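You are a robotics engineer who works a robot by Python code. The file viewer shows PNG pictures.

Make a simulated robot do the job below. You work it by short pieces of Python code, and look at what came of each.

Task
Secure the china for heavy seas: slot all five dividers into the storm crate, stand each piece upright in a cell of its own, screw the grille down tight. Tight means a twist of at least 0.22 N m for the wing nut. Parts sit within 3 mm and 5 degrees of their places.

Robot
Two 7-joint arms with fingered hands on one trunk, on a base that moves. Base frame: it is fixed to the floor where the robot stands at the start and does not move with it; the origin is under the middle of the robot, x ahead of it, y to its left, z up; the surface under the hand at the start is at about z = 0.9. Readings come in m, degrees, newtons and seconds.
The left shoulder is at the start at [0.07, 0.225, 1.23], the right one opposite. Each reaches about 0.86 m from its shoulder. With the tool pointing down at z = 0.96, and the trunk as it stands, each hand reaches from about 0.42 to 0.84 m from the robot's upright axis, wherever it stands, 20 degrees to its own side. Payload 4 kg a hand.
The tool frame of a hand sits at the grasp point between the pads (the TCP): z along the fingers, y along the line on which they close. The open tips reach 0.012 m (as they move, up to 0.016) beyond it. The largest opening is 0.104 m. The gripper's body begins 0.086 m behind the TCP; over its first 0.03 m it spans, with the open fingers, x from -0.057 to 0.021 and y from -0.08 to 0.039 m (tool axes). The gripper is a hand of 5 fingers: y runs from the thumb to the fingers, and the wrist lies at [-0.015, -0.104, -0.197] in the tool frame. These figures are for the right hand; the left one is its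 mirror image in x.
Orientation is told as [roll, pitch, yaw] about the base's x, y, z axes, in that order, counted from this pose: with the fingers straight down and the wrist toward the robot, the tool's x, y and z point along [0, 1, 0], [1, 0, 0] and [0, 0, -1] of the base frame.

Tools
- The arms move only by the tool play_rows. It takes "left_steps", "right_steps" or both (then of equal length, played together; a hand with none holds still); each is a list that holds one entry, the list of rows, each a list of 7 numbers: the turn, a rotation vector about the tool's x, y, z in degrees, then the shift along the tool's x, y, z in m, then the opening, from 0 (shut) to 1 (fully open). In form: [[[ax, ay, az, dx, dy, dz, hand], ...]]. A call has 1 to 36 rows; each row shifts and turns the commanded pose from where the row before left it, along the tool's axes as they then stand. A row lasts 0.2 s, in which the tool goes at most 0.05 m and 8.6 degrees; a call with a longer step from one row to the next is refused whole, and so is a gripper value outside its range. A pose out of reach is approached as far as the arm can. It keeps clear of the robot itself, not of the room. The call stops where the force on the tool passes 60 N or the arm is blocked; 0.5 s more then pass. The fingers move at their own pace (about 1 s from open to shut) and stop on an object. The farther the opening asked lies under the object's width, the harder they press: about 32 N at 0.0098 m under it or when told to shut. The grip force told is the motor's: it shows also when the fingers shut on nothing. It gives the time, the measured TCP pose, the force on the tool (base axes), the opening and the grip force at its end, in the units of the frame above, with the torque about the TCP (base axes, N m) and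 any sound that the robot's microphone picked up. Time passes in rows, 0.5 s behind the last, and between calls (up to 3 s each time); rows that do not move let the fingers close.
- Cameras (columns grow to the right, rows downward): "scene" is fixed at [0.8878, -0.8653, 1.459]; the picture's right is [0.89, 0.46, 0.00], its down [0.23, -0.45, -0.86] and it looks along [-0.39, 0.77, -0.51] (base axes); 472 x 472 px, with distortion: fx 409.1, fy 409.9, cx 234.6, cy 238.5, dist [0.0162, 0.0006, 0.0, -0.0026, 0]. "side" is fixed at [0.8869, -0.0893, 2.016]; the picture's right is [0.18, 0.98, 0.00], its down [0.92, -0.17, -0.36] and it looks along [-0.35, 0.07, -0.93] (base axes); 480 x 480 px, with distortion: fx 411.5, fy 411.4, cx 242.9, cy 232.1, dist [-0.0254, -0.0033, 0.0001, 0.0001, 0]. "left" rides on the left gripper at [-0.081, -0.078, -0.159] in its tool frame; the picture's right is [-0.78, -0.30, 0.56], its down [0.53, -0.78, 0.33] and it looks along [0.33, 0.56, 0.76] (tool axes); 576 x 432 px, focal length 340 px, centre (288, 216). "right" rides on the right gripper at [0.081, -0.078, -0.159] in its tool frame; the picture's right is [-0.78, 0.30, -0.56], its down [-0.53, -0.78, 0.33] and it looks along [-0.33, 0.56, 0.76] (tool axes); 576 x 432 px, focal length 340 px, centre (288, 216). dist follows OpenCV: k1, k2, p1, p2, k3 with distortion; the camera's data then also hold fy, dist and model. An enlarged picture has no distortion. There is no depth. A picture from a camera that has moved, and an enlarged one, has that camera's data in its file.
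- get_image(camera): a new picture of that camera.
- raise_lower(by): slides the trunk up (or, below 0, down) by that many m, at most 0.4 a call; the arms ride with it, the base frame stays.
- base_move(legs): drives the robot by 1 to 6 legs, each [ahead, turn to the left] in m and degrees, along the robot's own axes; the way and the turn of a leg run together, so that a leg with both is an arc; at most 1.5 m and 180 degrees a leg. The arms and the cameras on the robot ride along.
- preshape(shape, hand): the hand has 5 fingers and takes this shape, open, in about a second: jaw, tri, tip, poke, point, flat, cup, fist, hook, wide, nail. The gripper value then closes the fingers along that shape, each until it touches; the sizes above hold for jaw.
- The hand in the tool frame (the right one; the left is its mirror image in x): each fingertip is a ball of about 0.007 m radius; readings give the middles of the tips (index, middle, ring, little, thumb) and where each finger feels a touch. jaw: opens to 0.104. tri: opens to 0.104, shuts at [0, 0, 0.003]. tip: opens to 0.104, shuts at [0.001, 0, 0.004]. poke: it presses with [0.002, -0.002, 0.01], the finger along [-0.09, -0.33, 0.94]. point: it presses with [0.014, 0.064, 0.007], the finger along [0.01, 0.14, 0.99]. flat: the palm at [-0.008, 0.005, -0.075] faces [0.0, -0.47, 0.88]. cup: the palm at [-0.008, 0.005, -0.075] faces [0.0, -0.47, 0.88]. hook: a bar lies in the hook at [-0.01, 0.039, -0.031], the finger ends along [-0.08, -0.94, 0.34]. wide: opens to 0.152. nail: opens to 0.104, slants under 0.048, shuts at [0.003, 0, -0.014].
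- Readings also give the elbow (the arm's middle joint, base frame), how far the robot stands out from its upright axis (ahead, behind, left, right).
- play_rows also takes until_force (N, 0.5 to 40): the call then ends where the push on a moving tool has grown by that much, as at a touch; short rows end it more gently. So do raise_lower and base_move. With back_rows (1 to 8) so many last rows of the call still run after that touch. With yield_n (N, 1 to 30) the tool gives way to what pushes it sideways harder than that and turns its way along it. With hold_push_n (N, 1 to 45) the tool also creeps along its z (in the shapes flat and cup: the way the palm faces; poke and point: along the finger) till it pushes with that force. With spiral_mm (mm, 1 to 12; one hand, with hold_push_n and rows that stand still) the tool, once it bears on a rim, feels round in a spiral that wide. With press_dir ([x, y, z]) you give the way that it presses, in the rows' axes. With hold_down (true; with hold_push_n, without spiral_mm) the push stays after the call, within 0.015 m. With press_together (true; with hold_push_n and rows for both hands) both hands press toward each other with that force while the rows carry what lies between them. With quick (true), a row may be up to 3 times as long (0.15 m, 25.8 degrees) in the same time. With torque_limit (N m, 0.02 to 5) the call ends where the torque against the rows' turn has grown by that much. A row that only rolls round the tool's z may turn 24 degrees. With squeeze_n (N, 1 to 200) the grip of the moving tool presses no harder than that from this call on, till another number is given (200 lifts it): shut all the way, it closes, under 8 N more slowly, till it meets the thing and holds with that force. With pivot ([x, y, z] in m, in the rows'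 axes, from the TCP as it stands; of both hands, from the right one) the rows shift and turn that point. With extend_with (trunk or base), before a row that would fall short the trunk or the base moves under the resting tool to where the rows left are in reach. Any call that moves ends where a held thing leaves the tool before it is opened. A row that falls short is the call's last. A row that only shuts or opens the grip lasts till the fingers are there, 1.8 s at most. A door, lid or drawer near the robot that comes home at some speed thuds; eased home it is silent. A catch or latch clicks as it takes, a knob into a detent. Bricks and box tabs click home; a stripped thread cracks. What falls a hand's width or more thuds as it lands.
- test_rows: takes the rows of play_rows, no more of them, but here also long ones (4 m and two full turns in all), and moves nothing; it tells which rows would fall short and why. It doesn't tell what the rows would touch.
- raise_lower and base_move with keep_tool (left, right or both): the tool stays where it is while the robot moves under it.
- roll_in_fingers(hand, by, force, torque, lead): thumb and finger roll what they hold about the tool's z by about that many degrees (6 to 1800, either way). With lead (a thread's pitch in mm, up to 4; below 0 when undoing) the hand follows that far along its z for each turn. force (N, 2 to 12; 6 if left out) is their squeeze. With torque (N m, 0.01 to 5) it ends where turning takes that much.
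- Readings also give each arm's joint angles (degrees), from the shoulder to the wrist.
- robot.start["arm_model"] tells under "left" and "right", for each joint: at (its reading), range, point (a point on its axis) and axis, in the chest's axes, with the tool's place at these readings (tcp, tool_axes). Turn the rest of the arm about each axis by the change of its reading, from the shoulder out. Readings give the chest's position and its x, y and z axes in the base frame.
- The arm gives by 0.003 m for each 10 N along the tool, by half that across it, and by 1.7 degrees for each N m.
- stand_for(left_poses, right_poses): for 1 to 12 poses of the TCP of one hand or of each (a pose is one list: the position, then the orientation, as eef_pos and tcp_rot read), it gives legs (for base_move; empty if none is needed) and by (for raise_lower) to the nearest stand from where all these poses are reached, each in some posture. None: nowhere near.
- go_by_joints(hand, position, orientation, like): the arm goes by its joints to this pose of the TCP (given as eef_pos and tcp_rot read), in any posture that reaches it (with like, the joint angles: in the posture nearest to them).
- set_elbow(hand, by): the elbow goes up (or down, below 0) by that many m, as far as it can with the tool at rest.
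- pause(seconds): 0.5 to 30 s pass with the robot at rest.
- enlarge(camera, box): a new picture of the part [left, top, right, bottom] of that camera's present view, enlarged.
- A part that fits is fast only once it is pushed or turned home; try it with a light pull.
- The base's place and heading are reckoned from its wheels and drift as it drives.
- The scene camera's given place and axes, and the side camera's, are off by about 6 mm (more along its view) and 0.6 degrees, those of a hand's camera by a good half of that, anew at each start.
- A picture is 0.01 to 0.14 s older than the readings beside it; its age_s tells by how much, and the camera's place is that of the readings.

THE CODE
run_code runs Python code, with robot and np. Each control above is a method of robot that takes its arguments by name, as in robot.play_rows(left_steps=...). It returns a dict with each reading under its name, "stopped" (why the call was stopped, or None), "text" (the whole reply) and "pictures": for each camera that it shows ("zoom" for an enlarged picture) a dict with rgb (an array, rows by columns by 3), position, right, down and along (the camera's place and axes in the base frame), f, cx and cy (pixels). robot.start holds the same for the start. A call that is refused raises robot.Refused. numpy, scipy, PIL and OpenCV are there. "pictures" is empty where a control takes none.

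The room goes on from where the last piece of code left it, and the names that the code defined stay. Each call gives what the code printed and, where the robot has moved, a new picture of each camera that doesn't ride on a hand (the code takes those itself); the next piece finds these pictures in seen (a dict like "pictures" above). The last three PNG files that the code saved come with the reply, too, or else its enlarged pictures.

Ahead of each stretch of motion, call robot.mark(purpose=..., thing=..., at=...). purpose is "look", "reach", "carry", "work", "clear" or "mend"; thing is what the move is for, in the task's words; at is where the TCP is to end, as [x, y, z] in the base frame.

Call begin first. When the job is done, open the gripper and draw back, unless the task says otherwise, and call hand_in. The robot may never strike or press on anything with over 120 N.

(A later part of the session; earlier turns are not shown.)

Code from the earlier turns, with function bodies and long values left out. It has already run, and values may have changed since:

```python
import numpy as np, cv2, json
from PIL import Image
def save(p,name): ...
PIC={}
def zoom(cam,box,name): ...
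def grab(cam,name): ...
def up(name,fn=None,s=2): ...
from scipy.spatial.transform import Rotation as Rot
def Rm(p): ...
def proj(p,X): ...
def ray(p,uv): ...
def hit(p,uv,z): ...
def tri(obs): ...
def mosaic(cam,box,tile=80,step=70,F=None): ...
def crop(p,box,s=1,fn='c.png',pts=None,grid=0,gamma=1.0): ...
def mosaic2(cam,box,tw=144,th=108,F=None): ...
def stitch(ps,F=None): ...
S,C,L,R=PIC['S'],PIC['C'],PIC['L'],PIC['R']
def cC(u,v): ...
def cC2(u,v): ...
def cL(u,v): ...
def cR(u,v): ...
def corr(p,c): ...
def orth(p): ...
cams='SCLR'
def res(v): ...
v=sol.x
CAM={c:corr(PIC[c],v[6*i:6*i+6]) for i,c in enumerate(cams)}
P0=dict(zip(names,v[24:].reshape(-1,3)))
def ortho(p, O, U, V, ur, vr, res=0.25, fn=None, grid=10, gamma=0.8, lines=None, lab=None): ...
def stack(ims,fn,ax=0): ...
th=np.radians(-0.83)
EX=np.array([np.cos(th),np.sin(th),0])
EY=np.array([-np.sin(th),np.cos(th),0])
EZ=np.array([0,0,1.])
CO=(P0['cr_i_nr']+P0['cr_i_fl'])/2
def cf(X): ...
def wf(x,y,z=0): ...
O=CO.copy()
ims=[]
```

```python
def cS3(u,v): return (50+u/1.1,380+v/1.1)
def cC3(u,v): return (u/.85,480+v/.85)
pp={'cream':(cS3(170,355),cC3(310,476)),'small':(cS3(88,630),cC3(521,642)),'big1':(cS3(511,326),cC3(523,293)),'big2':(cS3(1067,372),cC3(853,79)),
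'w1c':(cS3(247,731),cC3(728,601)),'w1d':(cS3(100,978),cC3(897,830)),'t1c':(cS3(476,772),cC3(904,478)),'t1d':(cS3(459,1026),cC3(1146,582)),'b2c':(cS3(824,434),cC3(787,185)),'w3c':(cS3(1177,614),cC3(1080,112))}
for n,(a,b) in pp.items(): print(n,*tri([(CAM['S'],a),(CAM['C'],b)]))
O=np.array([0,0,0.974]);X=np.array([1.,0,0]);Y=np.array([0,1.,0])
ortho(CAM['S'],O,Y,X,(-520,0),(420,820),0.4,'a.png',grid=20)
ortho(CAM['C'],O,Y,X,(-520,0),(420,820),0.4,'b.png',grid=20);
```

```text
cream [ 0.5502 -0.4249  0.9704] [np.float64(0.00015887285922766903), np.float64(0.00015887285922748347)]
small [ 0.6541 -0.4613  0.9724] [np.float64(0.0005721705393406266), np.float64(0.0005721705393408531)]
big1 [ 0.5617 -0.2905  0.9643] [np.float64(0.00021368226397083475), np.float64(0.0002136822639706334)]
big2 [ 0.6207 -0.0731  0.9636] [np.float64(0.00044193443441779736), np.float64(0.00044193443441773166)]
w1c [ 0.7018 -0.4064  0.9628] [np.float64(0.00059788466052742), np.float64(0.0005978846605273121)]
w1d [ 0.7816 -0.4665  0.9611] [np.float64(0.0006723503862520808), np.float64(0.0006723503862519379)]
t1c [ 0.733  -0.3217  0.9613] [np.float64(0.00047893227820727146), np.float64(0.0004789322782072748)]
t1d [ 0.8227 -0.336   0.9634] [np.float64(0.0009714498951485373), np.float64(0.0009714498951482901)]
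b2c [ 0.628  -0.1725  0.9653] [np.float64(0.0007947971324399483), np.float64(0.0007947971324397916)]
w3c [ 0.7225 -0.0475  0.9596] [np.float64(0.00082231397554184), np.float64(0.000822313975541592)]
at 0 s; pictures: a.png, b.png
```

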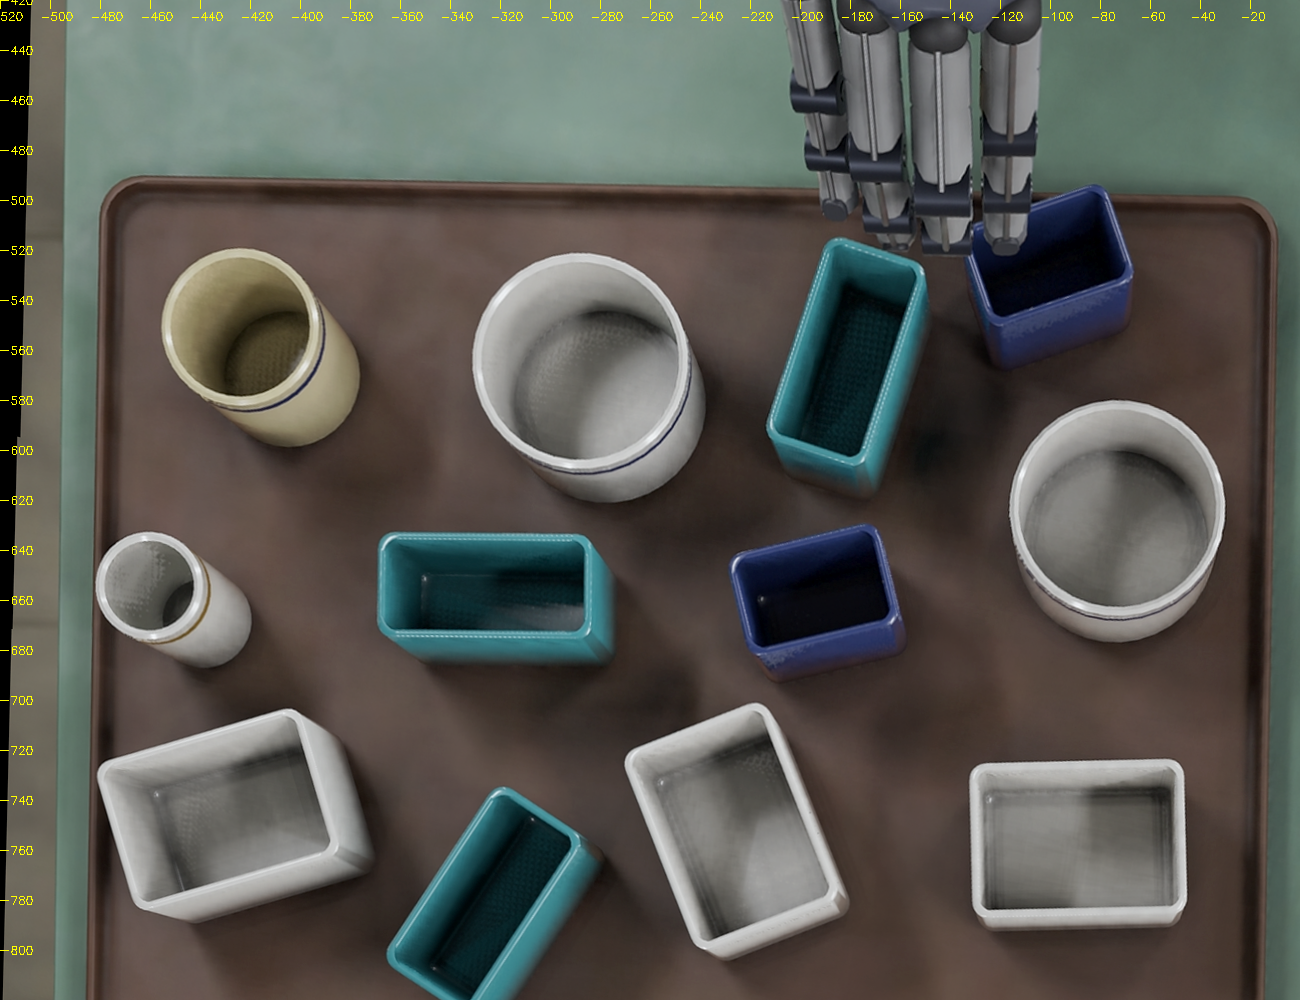

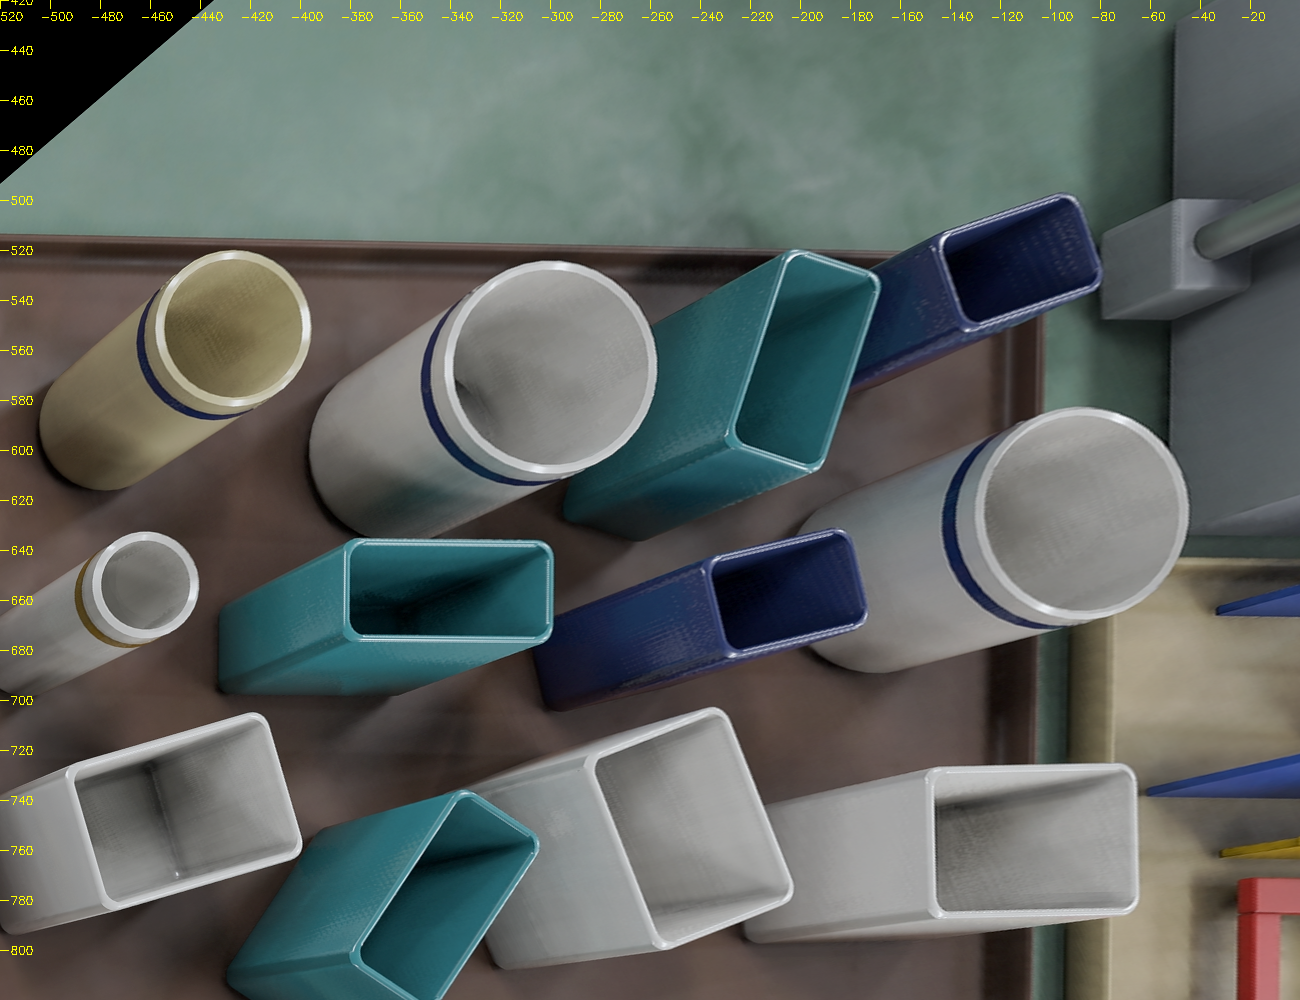

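```python
from scipy.optimize import minimize
from scipy.ndimage import map_coordinates, gaussian_filter
def rrect(a,b,r,n=120):
    # half-dims a (along piece's long axis), b ; returns pts, normals (mm)
    if a==b and r>=a-1e-6:
        t=np.linspace(0,2*np.pi,n,endpoint=False);N=np.c_[np.cos(t),np.sin(t)];return N*a,N
    P=[];N=[]
    m=n//4
    for s in(1,-1):
        t=np.linspace(-(a-r),a-r,m);P+=[np.c_[t,np.full(m,s*b)]];N+=[np.tile([0,s],(m,1))]
        t=np.linspace(-(b-r),b-r,m);P+=[np.c_[np.full(m,s*a),t]];N+=[np.tile([s,0],(m,1))]
    return np.concatenate(P),np.concatenate(N).astype(float)
def place(P,x,y,z,yaw):
    c,s=np.cos(yaw),np.sin(yaw);return np.c_[x+(c*P[:,0]-s*P[:,1])/1000,y+(s*P[:,0]+c*P[:,1])/1000,np.full(len(P),z)]
_G={}
def smooth(p,s=1.0):
    k=(id(p['rgb']),s)
    if k not in _G: _G[k]=(p['rgb'],cv2.GaussianBlur((p['rgb']/255.).astype(np.float32)**0.6,(0,0),s))
    return _G[k][1]
def samp(im,uv):
    uv=uv.astype(np.float32);return np.stack([map_coordinates(im[...,k],[uv[:,1],uv[:,0]],order=1,mode='nearest') for k in range(3)],-1)
def edge_strength(p,Xa,Xb,s=1.0):
    # Xa,Xb 3D points just either side of an edge
    a=proj(p,Xa);b=proj(p,Xb);m=(a+b)/2;d=b-a;d/=np.linalg.norm(d,axis=1,keepdims=True)+1e-9
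    im=smooth(p,s);return np.linalg.norm(samp(im,m+d*s)-samp(im,m-d*s),axis=1)
PIECES={ # x,y,z,yaw(deg of long axis),a,b
'cream':[.5502,-.4249,.971,0,31.5,31.5],'small':[.6541,-.4613,.973,0,21.5,21.5],'big1':[.5617,-.2905,.964,0,43.5,43.5],'big2':[.6207,-.0731,.964,0,43.5,43.5],
'w1':[.742,-.436,.961,106,43,31],'w2':[.750,-.230,.961,21,43,31],'w3':[.755,-.089,.961,90.5,43,31],
't1':[.778,-.329,.962,-33,43,21],'t2':[.651,-.329,.962,90,43,21],'t3':[.557,-.183,.962,-19,43,21],
'b1':[.521,-.101,.966,106,31,21],'b2':[.653,-.197,.966,102,31,21]}
def fit_piece(n,cams,init=None,wall=3.5):
    x,y,z,yaw,a,b=init or PIECES[n];rnd=a==b
    def f(v,s):
        A,B=a+v[4],(a+v[4] if rnd else b+v[5]);tot=0
        for off in (0,wall+v[6]):
            P,N=rrect(A-off,B-off,A-off if rnd else 7-off)
            args=(x+v[0]/1000,y+v[1]/1000,z+v[2]/1000,np.radians(yaw+(0 if rnd else v[3])))
            Xa=place(P-N*.3,*args);Xb=place(P+N*.3,*args);Xm=(Xa+Xb)/2;Nw=(Xb-Xa)/.0006
            for p in cams:
                toc=p['position']-Xm;toc/=np.linalg.norm(toc,axis=1,keepdims=True);dd=(toc*Nw).sum(1)
                w=(dd<0.0) if off==0 else (dd>0.0)
                tot+=(np.minimum(edge_strength(p,Xa,Xb,s),0.25)*w).sum()
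        return -tot+0.02*(v[6]**2)
    v=np.zeros(7)
    for s in(3,1.5):
        r=minimize(f,v,args=(s,),method='Nelder-Mead',options=dict(initial_simplex=np.vstack([v,v+np.eye(7)*s*.4]),xatol=.02,fatol=1e-3,maxfev=1200));v=r.x
    return [x+v[0]/1000,y+v[1]/1000,z+v[2]/1000,yaw+(0 if rnd else v[3]),a+v[4],a+v[4] if rnd else b+v[5]],wall+v[6]
FIT={}
for n in PIECES:
    FIT[n],w=fit_piece(n,[CAM['S'],CAM['C']]);print(n,np.array(FIT[n]),round(w,1))
def overlay(p,polys,box,s,fn,gamma=.7,closed=False):
    im=crop(p,box,s,fn,gamma=gamma)
    for Q in polys:
        uv=(proj(p,Q)-box[:2])*s
        for u,v in uv:
            if 0<=u<im.shape[1]-1 and 0<=v<im.shape[0]-1: im[int(round(v)),int(round(u))]=(255,0,255)
    Image.fromarray(im).save(fn);return im
def rim(F,dz=0,n=400):
    x,y,z,yaw,a,b=F;return place(rrect(a,b,a if a==b else 6,n)[0],x,y,z+dz,np.radians(yaw))
polys=[rim(F) for F in FIT.values()]+[rim(F,0.904-F[2]) for F in FIT.values()]
overlay(CAM['S'],polys,[50,380,1280,1450],1.1,'a.png');overlay(CAM['C'],polys,[0,480,1650,1830],.85,'b.png');overlay(CAM['R'],polys,[300,500,1680,1728],1,'c.png');
```

```text
cream [ 0.5497 -0.4249  0.9713  0.     31.3609 31.3609] 3.8
small [ 0.6532 -0.4608  0.9729  0.     21.2901 21.2901] 3.5
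big1 [ 0.5612 -0.2896  0.9653  0.     43.1089 43.1089] 3.3
big2 [ 0.6204 -0.0728  0.9651  0.     43.0615 43.0615] 3.2
w1 [  0.7414  -0.4369   0.963  105.9197  42.5621  31.3872] 2.6
w2 [ 0.7486 -0.2295  0.9632 21.4559 42.6559 30.4894] 2.1
w3 [ 0.7535 -0.0886  0.9626 91.3634 43.0715 31.1759] 3.1
t1 [  0.7777  -0.3298   0.9631 -33.4836  43.248   20.9713] 3.0
t2 [ 0.6515 -0.3289  0.9636 89.66   43.0268 20.8411] 2.4
t3 [  0.5566  -0.1828   0.9626 -18.0146  43.022   21.05  ] 2.9
b1 [  0.5201  -0.1004   0.9658 109.1551  30.3959  19.6461] 2.7
b2 [  0.6534  -0.1961   0.9667 103.4793  30.5949  20.6346] 2.4
at 0 s; pictures: a.png, b.png, c.png
```

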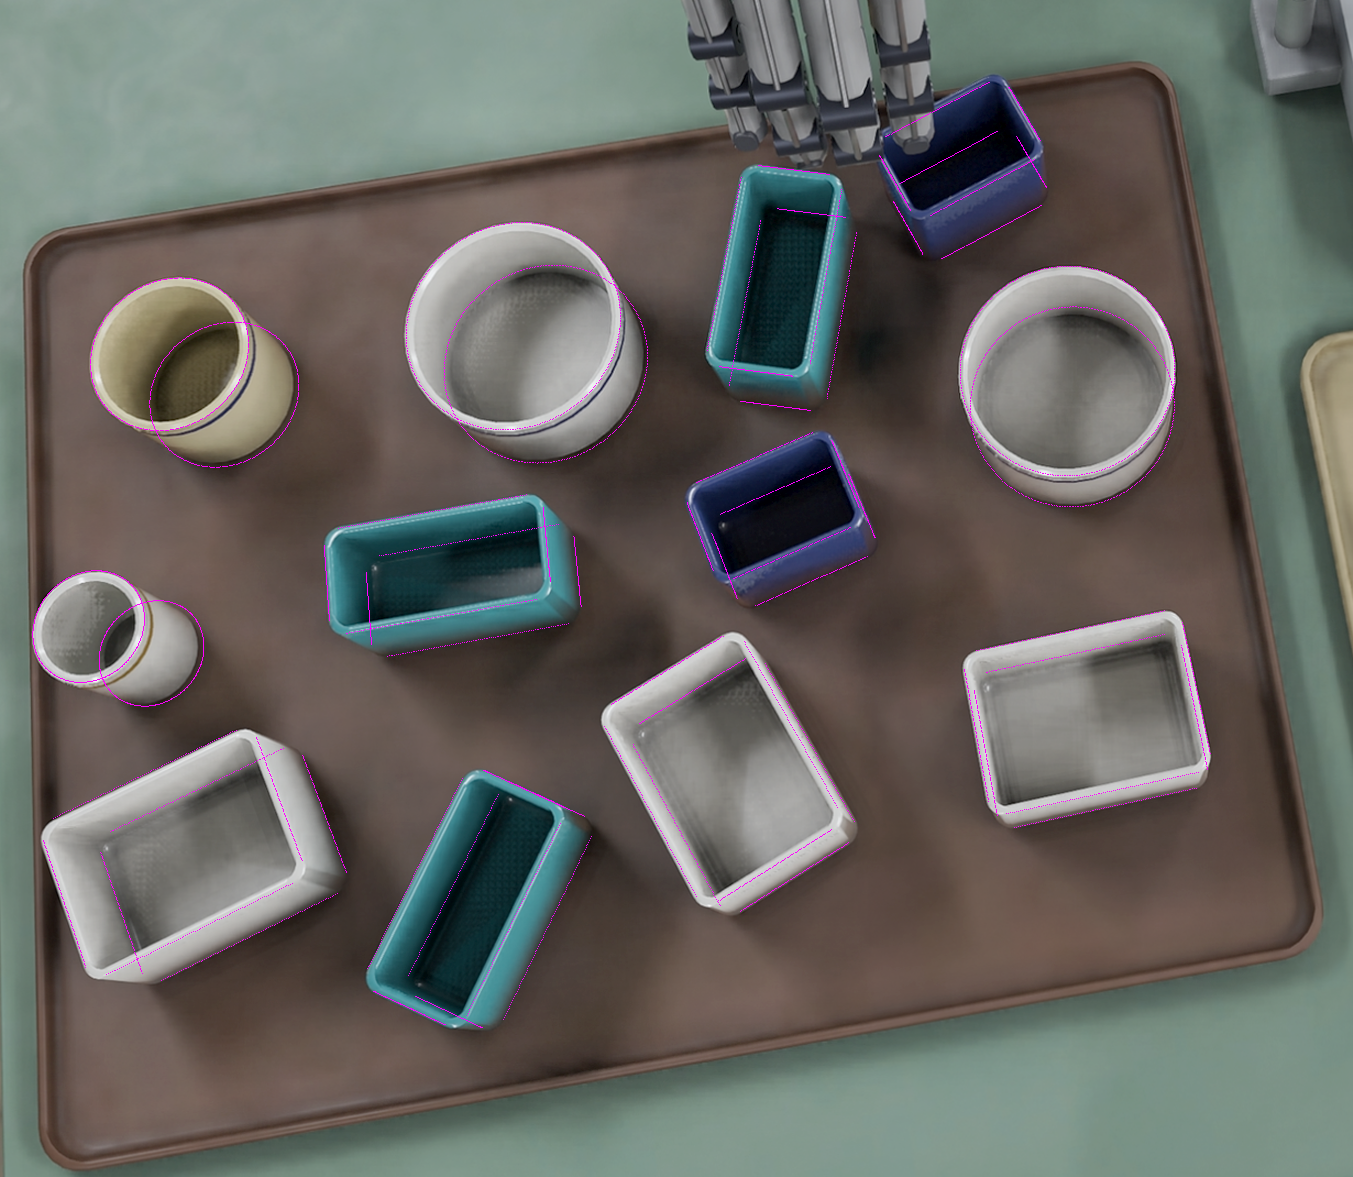

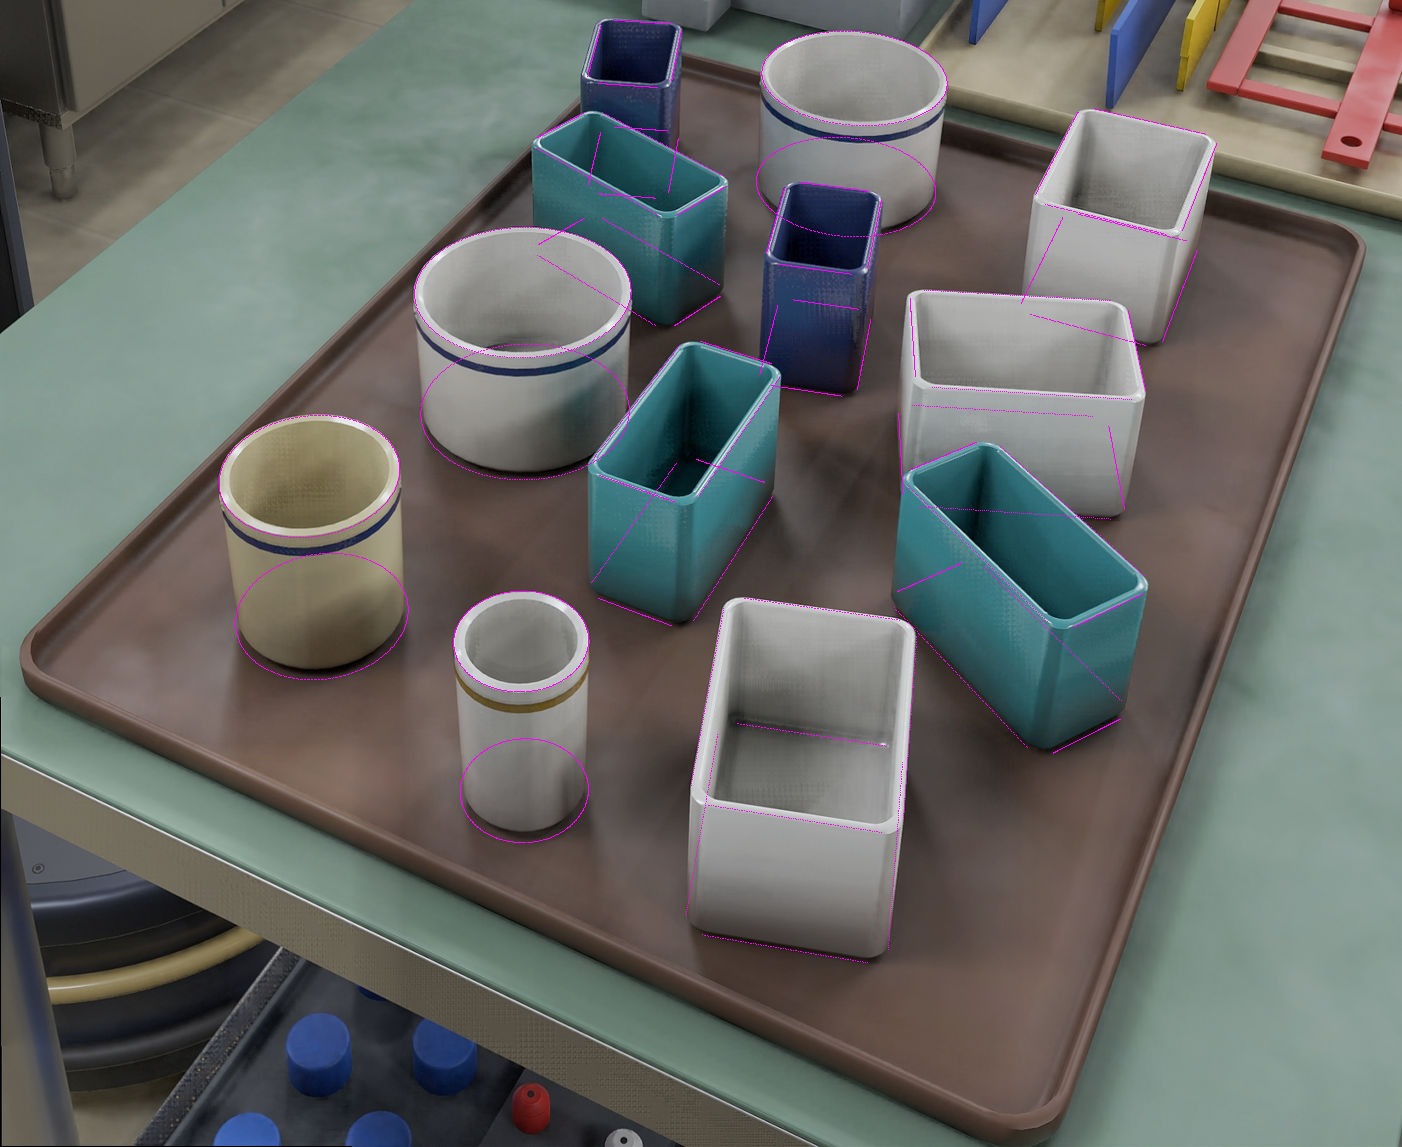

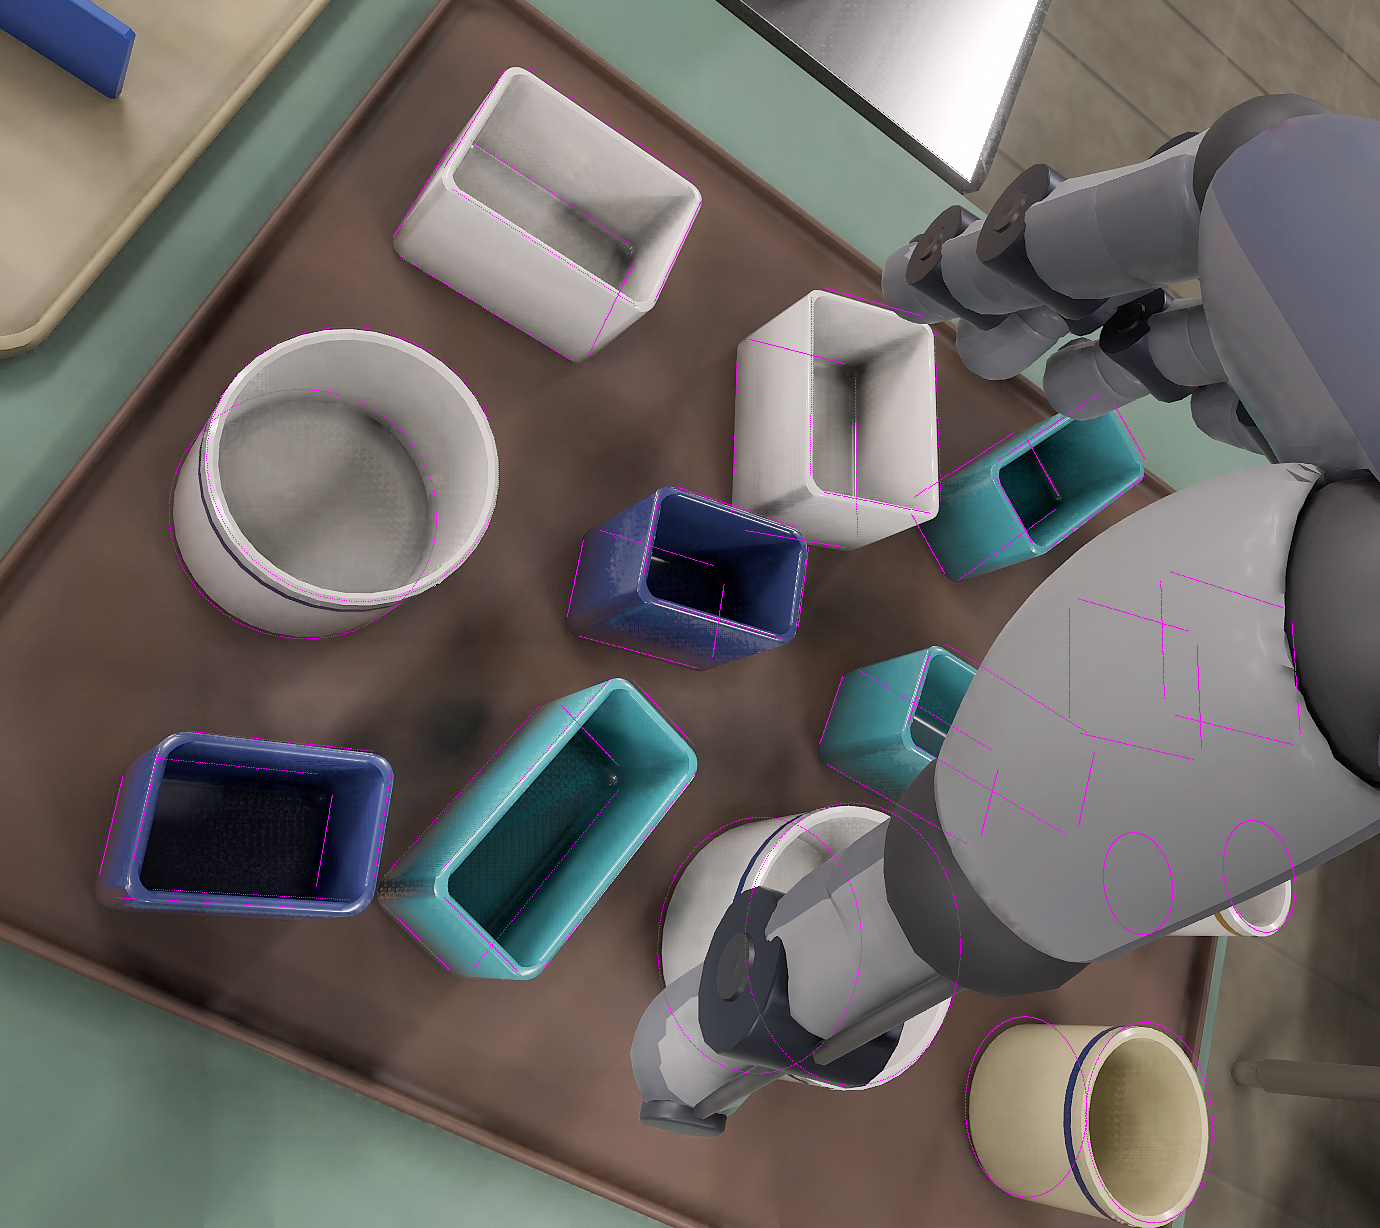

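```python
AM=robot.start['arm_model']
R0=np.array([[0,1,0],[1,0,0],[0,0,-1.]]).T
def rpy2R(rpy): return Rot.from_euler('xyz',rpy,degrees=True).as_matrix()@R0
def R2rpy(Rt): return Rot.from_matrix(Rt@R0.T).as_euler('xyz',degrees=True)
def rotm(a,t):
    K=np.array([[0,-a[2],a[1]],[a[2],0,-a[0]],[-a[1],a[0],0]]);return np.eye(3)+np.sin(t)*K+(1-np.cos(t))*K@K
for h in AM:
    m=AM[h];m['A']=np.array(m['axis']);m['A']/=np.linalg.norm(m['A'],axis=1,keepdims=True);m['P']=np.array(m['point']);m['rg']=np.array(m['range'])
def fk(h,q,cz=1.2295,full=False):
    m=AM[h];Rr=np.eye(3);t=np.array([0.001,0,cz]);ax=[];pt=[]
    for i in range(7):
        ax.append(Rr@m['A'][i]);pt.append(Rr@m['P'][i]+t)
        Ri=rotm(m['A'][i],np.radians(q[i]-m['at'][i]));t=t+Rr@(m['P'][i]-Ri@m['P'][i]);Rr=Rr@Ri
    p=Rr@np.array(m['tcp'])+t;Rt=Rr@np.array(m['tool_axes']).T
    return (p,Rt,np.array(ax),np.array(pt)) if full else (p,Rt)
def ik(h,p,Rt,q0,cz=1.2295,it=80,null=0.15,mg=2):
    m=AM[h];q=np.array(q0,float);mid=m['rg'].mean(1);hw=(m['rg'][:,1]-m['rg'][:,0])/2
    for k in range(it):
        pp,RR,ax,pt=fk(h,q,cz,True)
        e=np.r_[p-pp,0.25*Rot.from_matrix(Rt@RR.T).as_rotvec()]
        J=np.vstack([np.cross(ax,pp-pt).T,0.25*ax.T])
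        w=np.ones(7)
        for _ in range(2):
            Jw=J*w;Ji=Jw.T@np.linalg.inv(Jw@Jw.T+1e-4*np.eye(6));dq=Ji@e
            if k<it-15: dq+=(np.eye(7)-Ji@Jw)@(-null*((q-mid)/hw)**5*w)
            bad=((q<=m['rg'][:,0]+mg+1e-6)&(dq<0))|((q>=m['rg'][:,1]-mg-1e-6)&(dq>0))
            if not bad.any():break
            w=w*~bad
        s=np.abs(dq).max();dq*=min(1,0.3/max(s,1e-9))
        q=np.clip(q+np.degrees(dq),m['rg'][:,0]+mg,m['rg'][:,1]-mg)
    pp,RR=fk(h,q,cz);err=np.linalg.norm(p-pp)+0.25*np.linalg.norm(Rot.from_matrix(Rt@RR.T).as_rotvec())
    return q,err
def yawscan(h,p,q0,cz=1.2295,step=15,verbose=False):
    qc=np.array(q0,float);p0,_=fk(h,qc,cz)
    for s in np.linspace(0,1,6): qc,e=ik(h,p0+(np.array(p)-p0)*s,rpy2R([0,0,0]),qc,cz,it=30)
    out={0:(qc,e)}
    for sg in(1,-1):
        q=qc
        for y in range(step,256,step):
            q,e=ik(h,np.array(p),rpy2R([0,0,sg*y]),q,cz,it=40);out[sg*y]=(q,e)
    if verbose:
        for y in sorted(out): print(y,out[y][0].round(0),round(out[y][1],4))
    return ''.join(('|' if y%90==0 else '')+('#' if out[y][1]<.002 else '.') for y in sorted(out))
QL=robot.start['left_joint angles'];QR=robot.start['right_joint angles']
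for cz in(1.2295,1.33,1.43):
    print('cz',cz)
    for nm,p in [('B1',wf(153,12,-20)),('Y3',wf(264,-36,-20)),('slot-14',wf(-14,0,-15)),('slot38',wf(38,0,-15)),('grille',wf(353,12,-25)),('A1',wf(-62,-110,10))]:
        print('%8s'%nm,'L',yawscan('left',p,QL,cz),'  R',yawscan('right',p,QR,cz))
ims=[ortho(CAM['C'],wf(-108,0),EY,-EZ,(-170,170),(-8,60),0.25,lab='near wall'),ortho(CAM['C'],wf(0,156),EX,-EZ,(-120,120),(-8,60),0.25,lab='left wall'),ortho(CAM['L'],wf(108,0),EY,-EZ,(-170,170),(-8,60),0.25,lab='far wall'),ortho(CAM['S'],wf(-108,0),EY,-EZ,(-170,170),(-8,60),0.25,lab='near wall'),ortho(CAM['C'],wf(0,-166),EX,-EZ,(-130,130),(-8,60),0.25,lab='right outer')]
stack(ims,'a.png');
```

```text
cz 1.2295
      B1 L .....|.....#|######|######|####..|......   R .....|......|......|......|......|......
      Y3 L .....|......|...###|#####.|......|......   R .....|......|......|......|......|......
 slot-14 L ..###|######|######|######|#.....|......   R ##...|......|......|######|......|......
  slot38 L ...##|######|######|######|###...|......   R #....|......|......|.####.|......|......
  grille L .....|......|......|......|......|......   R .....|......|......|......|......|......
      A1 L #####|######|######|######|......|......   R #####|###...|..####|######|.##...|......
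cz 1.33
      B1 L .....|......|######|######|###...|......   R .....|......|......|......|......|......
      Y3 L .....|......|....##|####..|......|......   R .....|......|......|......|......|......
 slot-14 L ..###|######|######|######|##....|......   R #....|......|......|######|......|......
  slot38 L ...##|######|######|######|###...|......   R .....|......|......|.####.|......|......
  grille L .....|......|......|......|......|......   R .....|......|......|......|......|......
      A1 L #####|######|######|######|......|......   R #####|##....|..####|######|.#....|......
cz 1.43
      B1 L .....|......|.#####|######|#.....|......   R .....|......|......|......|......|......
      Y3 L .....|......|......|......|......|......   R .....|......|......|......|......|......
 slot-14 L ...##|######|######|######|#####.|......   R .....|......|......|.####.|......|......
  slot38 L .....|######|######|######|######|#.....   R .....|......|......|..##..|......|......
  grille L .....|......|......|......|......|......   R .....|......|......|......|......|......
      A1 L .####|######|######|######|#.....|......   R #####|......|..####|######|#.....|......
at 0 s; pictures: a.png
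```

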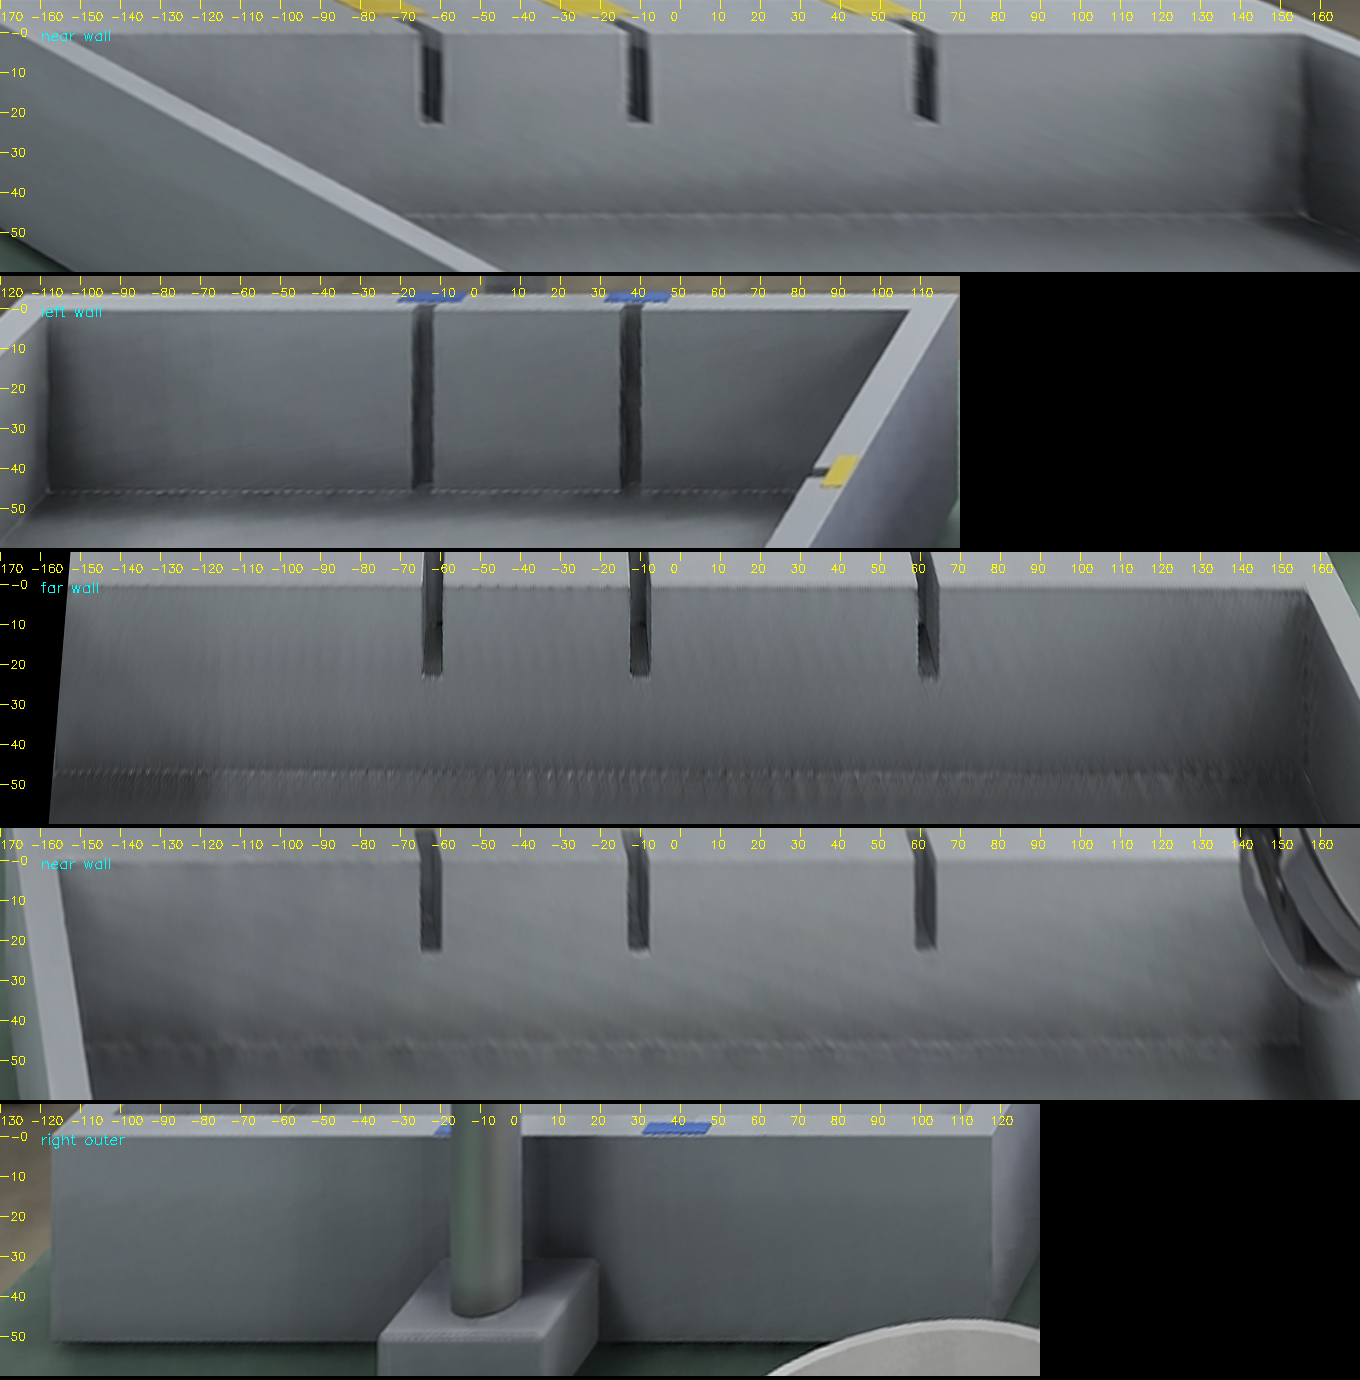

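```python
from scipy.ndimage import gaussian_filter1d
LAST=dict(robot.start)
CMD={h:dict(p=np.array(robot.start[h+'_eef_pos']),rpy=np.array(robot.start[h+'_tcp_rot'],float),o=1.0) for h in('left','right')}
LOG=[]
def upd(r):
    global LAST
    LAST.update({k:v for k,v in r.items() if k!='pictures'});LOG.append({k:v for k,v in r.items() if k!='pictures'});return r
def meas(h): return np.array(LAST[h+'_eef_pos']),rpy2R(LAST[h+'_tcp_rot'])
def show(h,r=None):
    r=r or LAST
    print(h,'t',r.get('time'),'pos',r[h+'_eef_pos'],'rot',r[h+'_tcp_rot'],'cmd',CMD[h]['p'].round(4),CMD[h]['rpy'].round(2),'F',r.get(h+'_ft_force'),'M',r.get(h+'_moment'),'w',r.get(h+'_width'),'grip',r.get(h+'_grip_force'),'stopped',r.get('stopped'))
def poses2rows(h,poses,start=None):
    c=start or CMD[h];p,Rt=c['p'],rpy2R(c['rpy']);rows=[]
    for v in poses:
        R2=rpy2R(v[3:6]);rows.append([float(x) for x in np.r_[np.degrees(Rot.from_matrix(Rt.T@R2).as_rotvec()),Rt.T@(v[:3]-p),np.clip(v[6],0,1)]]);p,Rt=v[:3],R2
    return rows
def plan(h,wps,v=0.04,w=7.5,sm=0.8,start=None):
    # wps: (pos|None, rpy|None, open|None[, speed m/row]); returns one pose per row
    c=start or CMD[h];cur=np.r_[c['p'],c['rpy'],c['o']];K=[cur];T=[0]
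    for wp in wps:
        n=cur.copy()
        if wp[0] is not None:n[:3]=wp[0]
        if wp[1] is not None:n[3:6]=wp[1]
        if wp[2] is not None:n[6]=wp[2]
        vv=wp[3] if len(wp)>3 else v
        T.append(T[-1]+max(np.linalg.norm(n[:3]-cur[:3])/vv,np.linalg.norm(n[3:6]-cur[3:6])/w,abs(n[6]-cur[6])/0.2,0.2));K.append(n);cur=n
    K=np.array(K);T=np.array(T);pad=1.5*sm
    N=max(1,int(np.ceil(T[-1]+2*pad-0.3)))
    tt=np.linspace(-pad-3,T[-1]+pad+3,2000);D=np.stack([np.interp(tt,T,K[:,k]) for k in range(7)],1)
    if sm>0:D=gaussian_filter1d(D,sm/(tt[1]-tt[0]),axis=0,mode='nearest',truncate=2.0)
    ts=np.linspace(-pad,T[-1]+pad,N+1)[1:];out=np.stack([np.interp(ts,tt,D[:,k]) for k in range(7)],1);out[-1]=K[-1]
    return out
def test(h,poses):
    r=robot.test_rows(**{h+'_steps':[poses2rows(h,poses)]});return r['text']
def resync(h):
    p,Rt=meas(h);rp=R2rpy(Rt);rp[2]+=360*np.round((CMD[h]['rpy'][2]-rp[2])/360);CMD[h]['p']=p;CMD[h]['rpy']=rp
def play(h,poses,quiet=False,**kw):
    for i in range(0,len(poses),36):
        ps=poses[i:i+36]
        r=upd(robot.play_rows(**{h+'_steps':[poses2rows(h,ps)]},**kw))
        CMD[h].update(p=ps[-1,:3].copy(),rpy=ps[-1,3:6].copy(),o=float(ps[-1,6]))
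        if r['stopped']:
            resync(h);break
    if not quiet:show(h,r)
    return r
def go(h,wps,v=0.04,w=7.5,sm=0.8,**kw): return play(h,plan(h,wps,v,w,sm),**kw)
def mark(purpose,thing,at): robot.mark(purpose=purpose,thing=thing,at=[round(float(x),4) for x in at])
YAW=np.degrees(th)
tgt=wf(153.3,12,35)
mark('reach','divider (near blue)',wf(153.3,12,-14))
r=upd(robot.preshape(shape='tri',hand='left'));print(r['text'])
ps=plan('left',[(tgt,[0,0,YAW],0.16)]);print(ps);print(test('left',ps))
```

```text
time: 0.9
left_eef_pos: [0.5506, 0.2789, 1.1958]
left_tcp_rot: [0.0, 0.0, 0.0]
left_ft_force: [0.3, 1.1, -0.8]
left_moment: [0.06, -0.01, 0.01]
left_width: 0.102
left_grip_force: 0.0
left_shape: tri
left_fingertips: [[-0.0085, 0.0577, 0.0033], [0.0091, 0.0588, 0.0039], [0.0248, -0.0083, -0.0507], [0.0358, -0.0089, -0.0547], [-0.0004, -0.0593, 0.0021]]
left_joint angles: [72.2, 46.9, -33.5, 106.5, 58.9, -107.7, 36.7]
left_elbow: [0.2946, 0.4581, 1.1764]
right_eef_pos: [0.5346, -0.1176, 1.2182]
right_tcp_rot: [0.0, -0.1, 0.0]
right_ft_force: [0.6, 0.1, -0.4]
right_moment: [-0.01, -0.01, 0.05]
right_width: 0.1036
right_grip_force: 0.1
right_shape: jaw
right_fingertips: [[0.0063, 0.0575, 0.0032], [-0.0113, 0.0584, 0.0045], [-0.0277, 0.0591, 0.0001], [-0.0431, 0.0578, -0.019], [0.0001, -0.0593, 0.0018]]
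right_joint angles: [90.2, 31.2, -55.4, 106.6, -117.5, 109.7, -119.1]
right_elbow: [0.3627, -0.3793, 1.24]
trunk travel left (down, up): [-0.725, 0.215]
robot x, y, heading: [-0.0001, 0.0015, -0.1]
stands out: [0.627, 0.27, 0.54, 0.457]
chest position: [0.001, -0.0002, 1.2295]
chest axes: [[1.0, 0.0, -0.0001], [0.0, 1.0, -0.0001], [0.0001, 0.0001, 1.0]]
[[ 0.5537  0.2776  1.1884  0.      0.     -0.0297  0.9699]
 [ 0.5635  0.2737  1.1645  0.      0.     -0.1256  0.8729]
 [ 0.5779  0.2679  1.1292  0.      0.     -0.2672  0.7296]
 [ 0.5929  0.2618  1.0923  0.      0.     -0.415   0.58  ]
 [ 0.6079  0.2558  1.0554  0.      0.     -0.5628  0.4304]
 [ 0.6223  0.25    1.0201  0.      0.     -0.7044  0.2871]
 [ 0.632   0.246   0.9962  0.      0.     -0.8003  0.1901]
 [ 0.6351  0.2448  0.9888  0.      0.     -0.83    0.16  ]]
every row is in reach
left fingertips at the last pose, as now bent (base frame): [[0.692, 0.236, 0.985], [0.694, 0.253, 0.984], [0.627, 0.27, 1.038], [0.626, 0.281, 1.044], [0.576, 0.246, 0.986]]
at 1 s; pictures: scene, side
```

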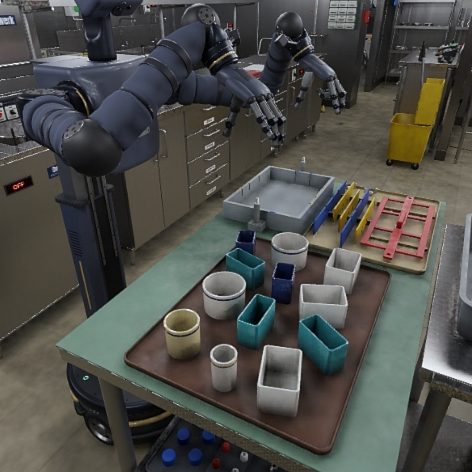

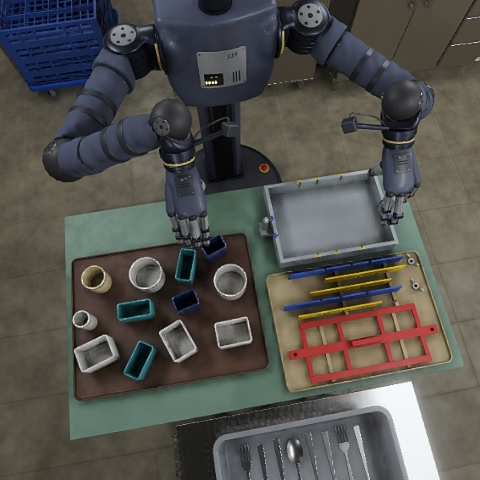

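```python
mark('reach','divider (near blue)',wf(153.3,4,-14))
r=go('left',[(wf(153.3,4,20),[0,0,YAW],0.15)])
print(r['left_fingertips'],r['left_joint angles'],r['chest position'])
CORR={c:v[6*i:6*i+6].copy() for i,c in enumerate(cams)}
RAW={'side':robot.start['pictures']['side'],'scene':robot.start['pictures']['scene']}
KEY={'side':'S','scene':'C'}
def fixcam(cam,p):
    p=orth(dict(p))
    if cam in KEY: 
        q=dict(p)
        for k in('position','right','down','along'): q[k]=CAM[KEY[cam]][k]
        return q
    return p
def look(cam,X,size=80,name=None):
    # zoom of a fixed camera around world point X
    b=RAW[cam];c=(np.asarray(X)-CAM[KEY[cam]]['position'])@Rm(CAM[KEY[cam]]).T
    u,v_=b['f']*c[0]/c[2]+b['cx'],b['f']*c[1]/c[2]+b['cy'];H,W=b['rgb'].shape[:2]
    l=int(np.clip(round(u-size/2),0,W-size));t=int(np.clip(round(v_-size/2),0,H-size))
    p=fixcam(cam,robot.enlarge(camera=cam,box=[l,t,l+size,t+size])['pictures']['zoom'])
    if name:PIC[name]=p
    return p
def tips(h):
    p,Rt=meas(h);return p+np.array(LAST[h+'_fingertips'])@Rt.T
def ball(p,X,r,n=40):
    d=X-p['position'];d/=np.linalg.norm(d);a=np.cross(d,[0,0,1.]);a/=np.linalg.norm(a);b=np.cross(d,a);t=np.linspace(0,2*np.pi,n)[:,None]
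    return X+r*(np.cos(t)*a+np.sin(t)*b)
def ov(p,polys,s=2,gamma=.7,box=None):
    H,W=p['rgb'].shape[:2];return overlay(p,polys,np.array(box if box is not None else [0,0,W,H]),s,'/tmp/t.png',gamma)
pc=look('scene',meas('left')[0]+[0,0,.02],80,'h1c');pS=look('side',meas('left')[0]+[0,0,.02],80,'h1s')
Image.fromarray(ov(pc,[ball(pc,t,.007) for t in tips('left')])).save('a.png')
Image.fromarray(ov(pS,[ball(pS,t,.007) for t in tips('left')])).save('b.png')
pl=grab('left','h1l');Image.fromarray(ov(pl,[ball(pl,t,.007) for t in tips('left')])).save('c.png')
```

```text
left t 3.2 pos [0.6353, 0.2361, 0.9722] rot [0.0, 0.2, -0.5] cmd [0.6349 0.2368 0.9738] [ 0.    0.   -0.83] F [0.7, -1.0, 0.1] M [0.04, -0.03, -0.02] w 0.0176 grip 0.1 stopped None
[[-0.0082, 0.0124, 0.005], [0.0091, 0.0144, 0.003], [0.0251, -0.0071, -0.0566], [0.0357, -0.0082, -0.0623], [-0.001, -0.0135, 0.0018]] [54.7, 41.1, -48.9, 93.9, 41.5, -77.2, 38.3] [0.0019, 0.0002, 1.2303]
at 3 s; pictures: scene, side, b.png, t.png, c.png
```

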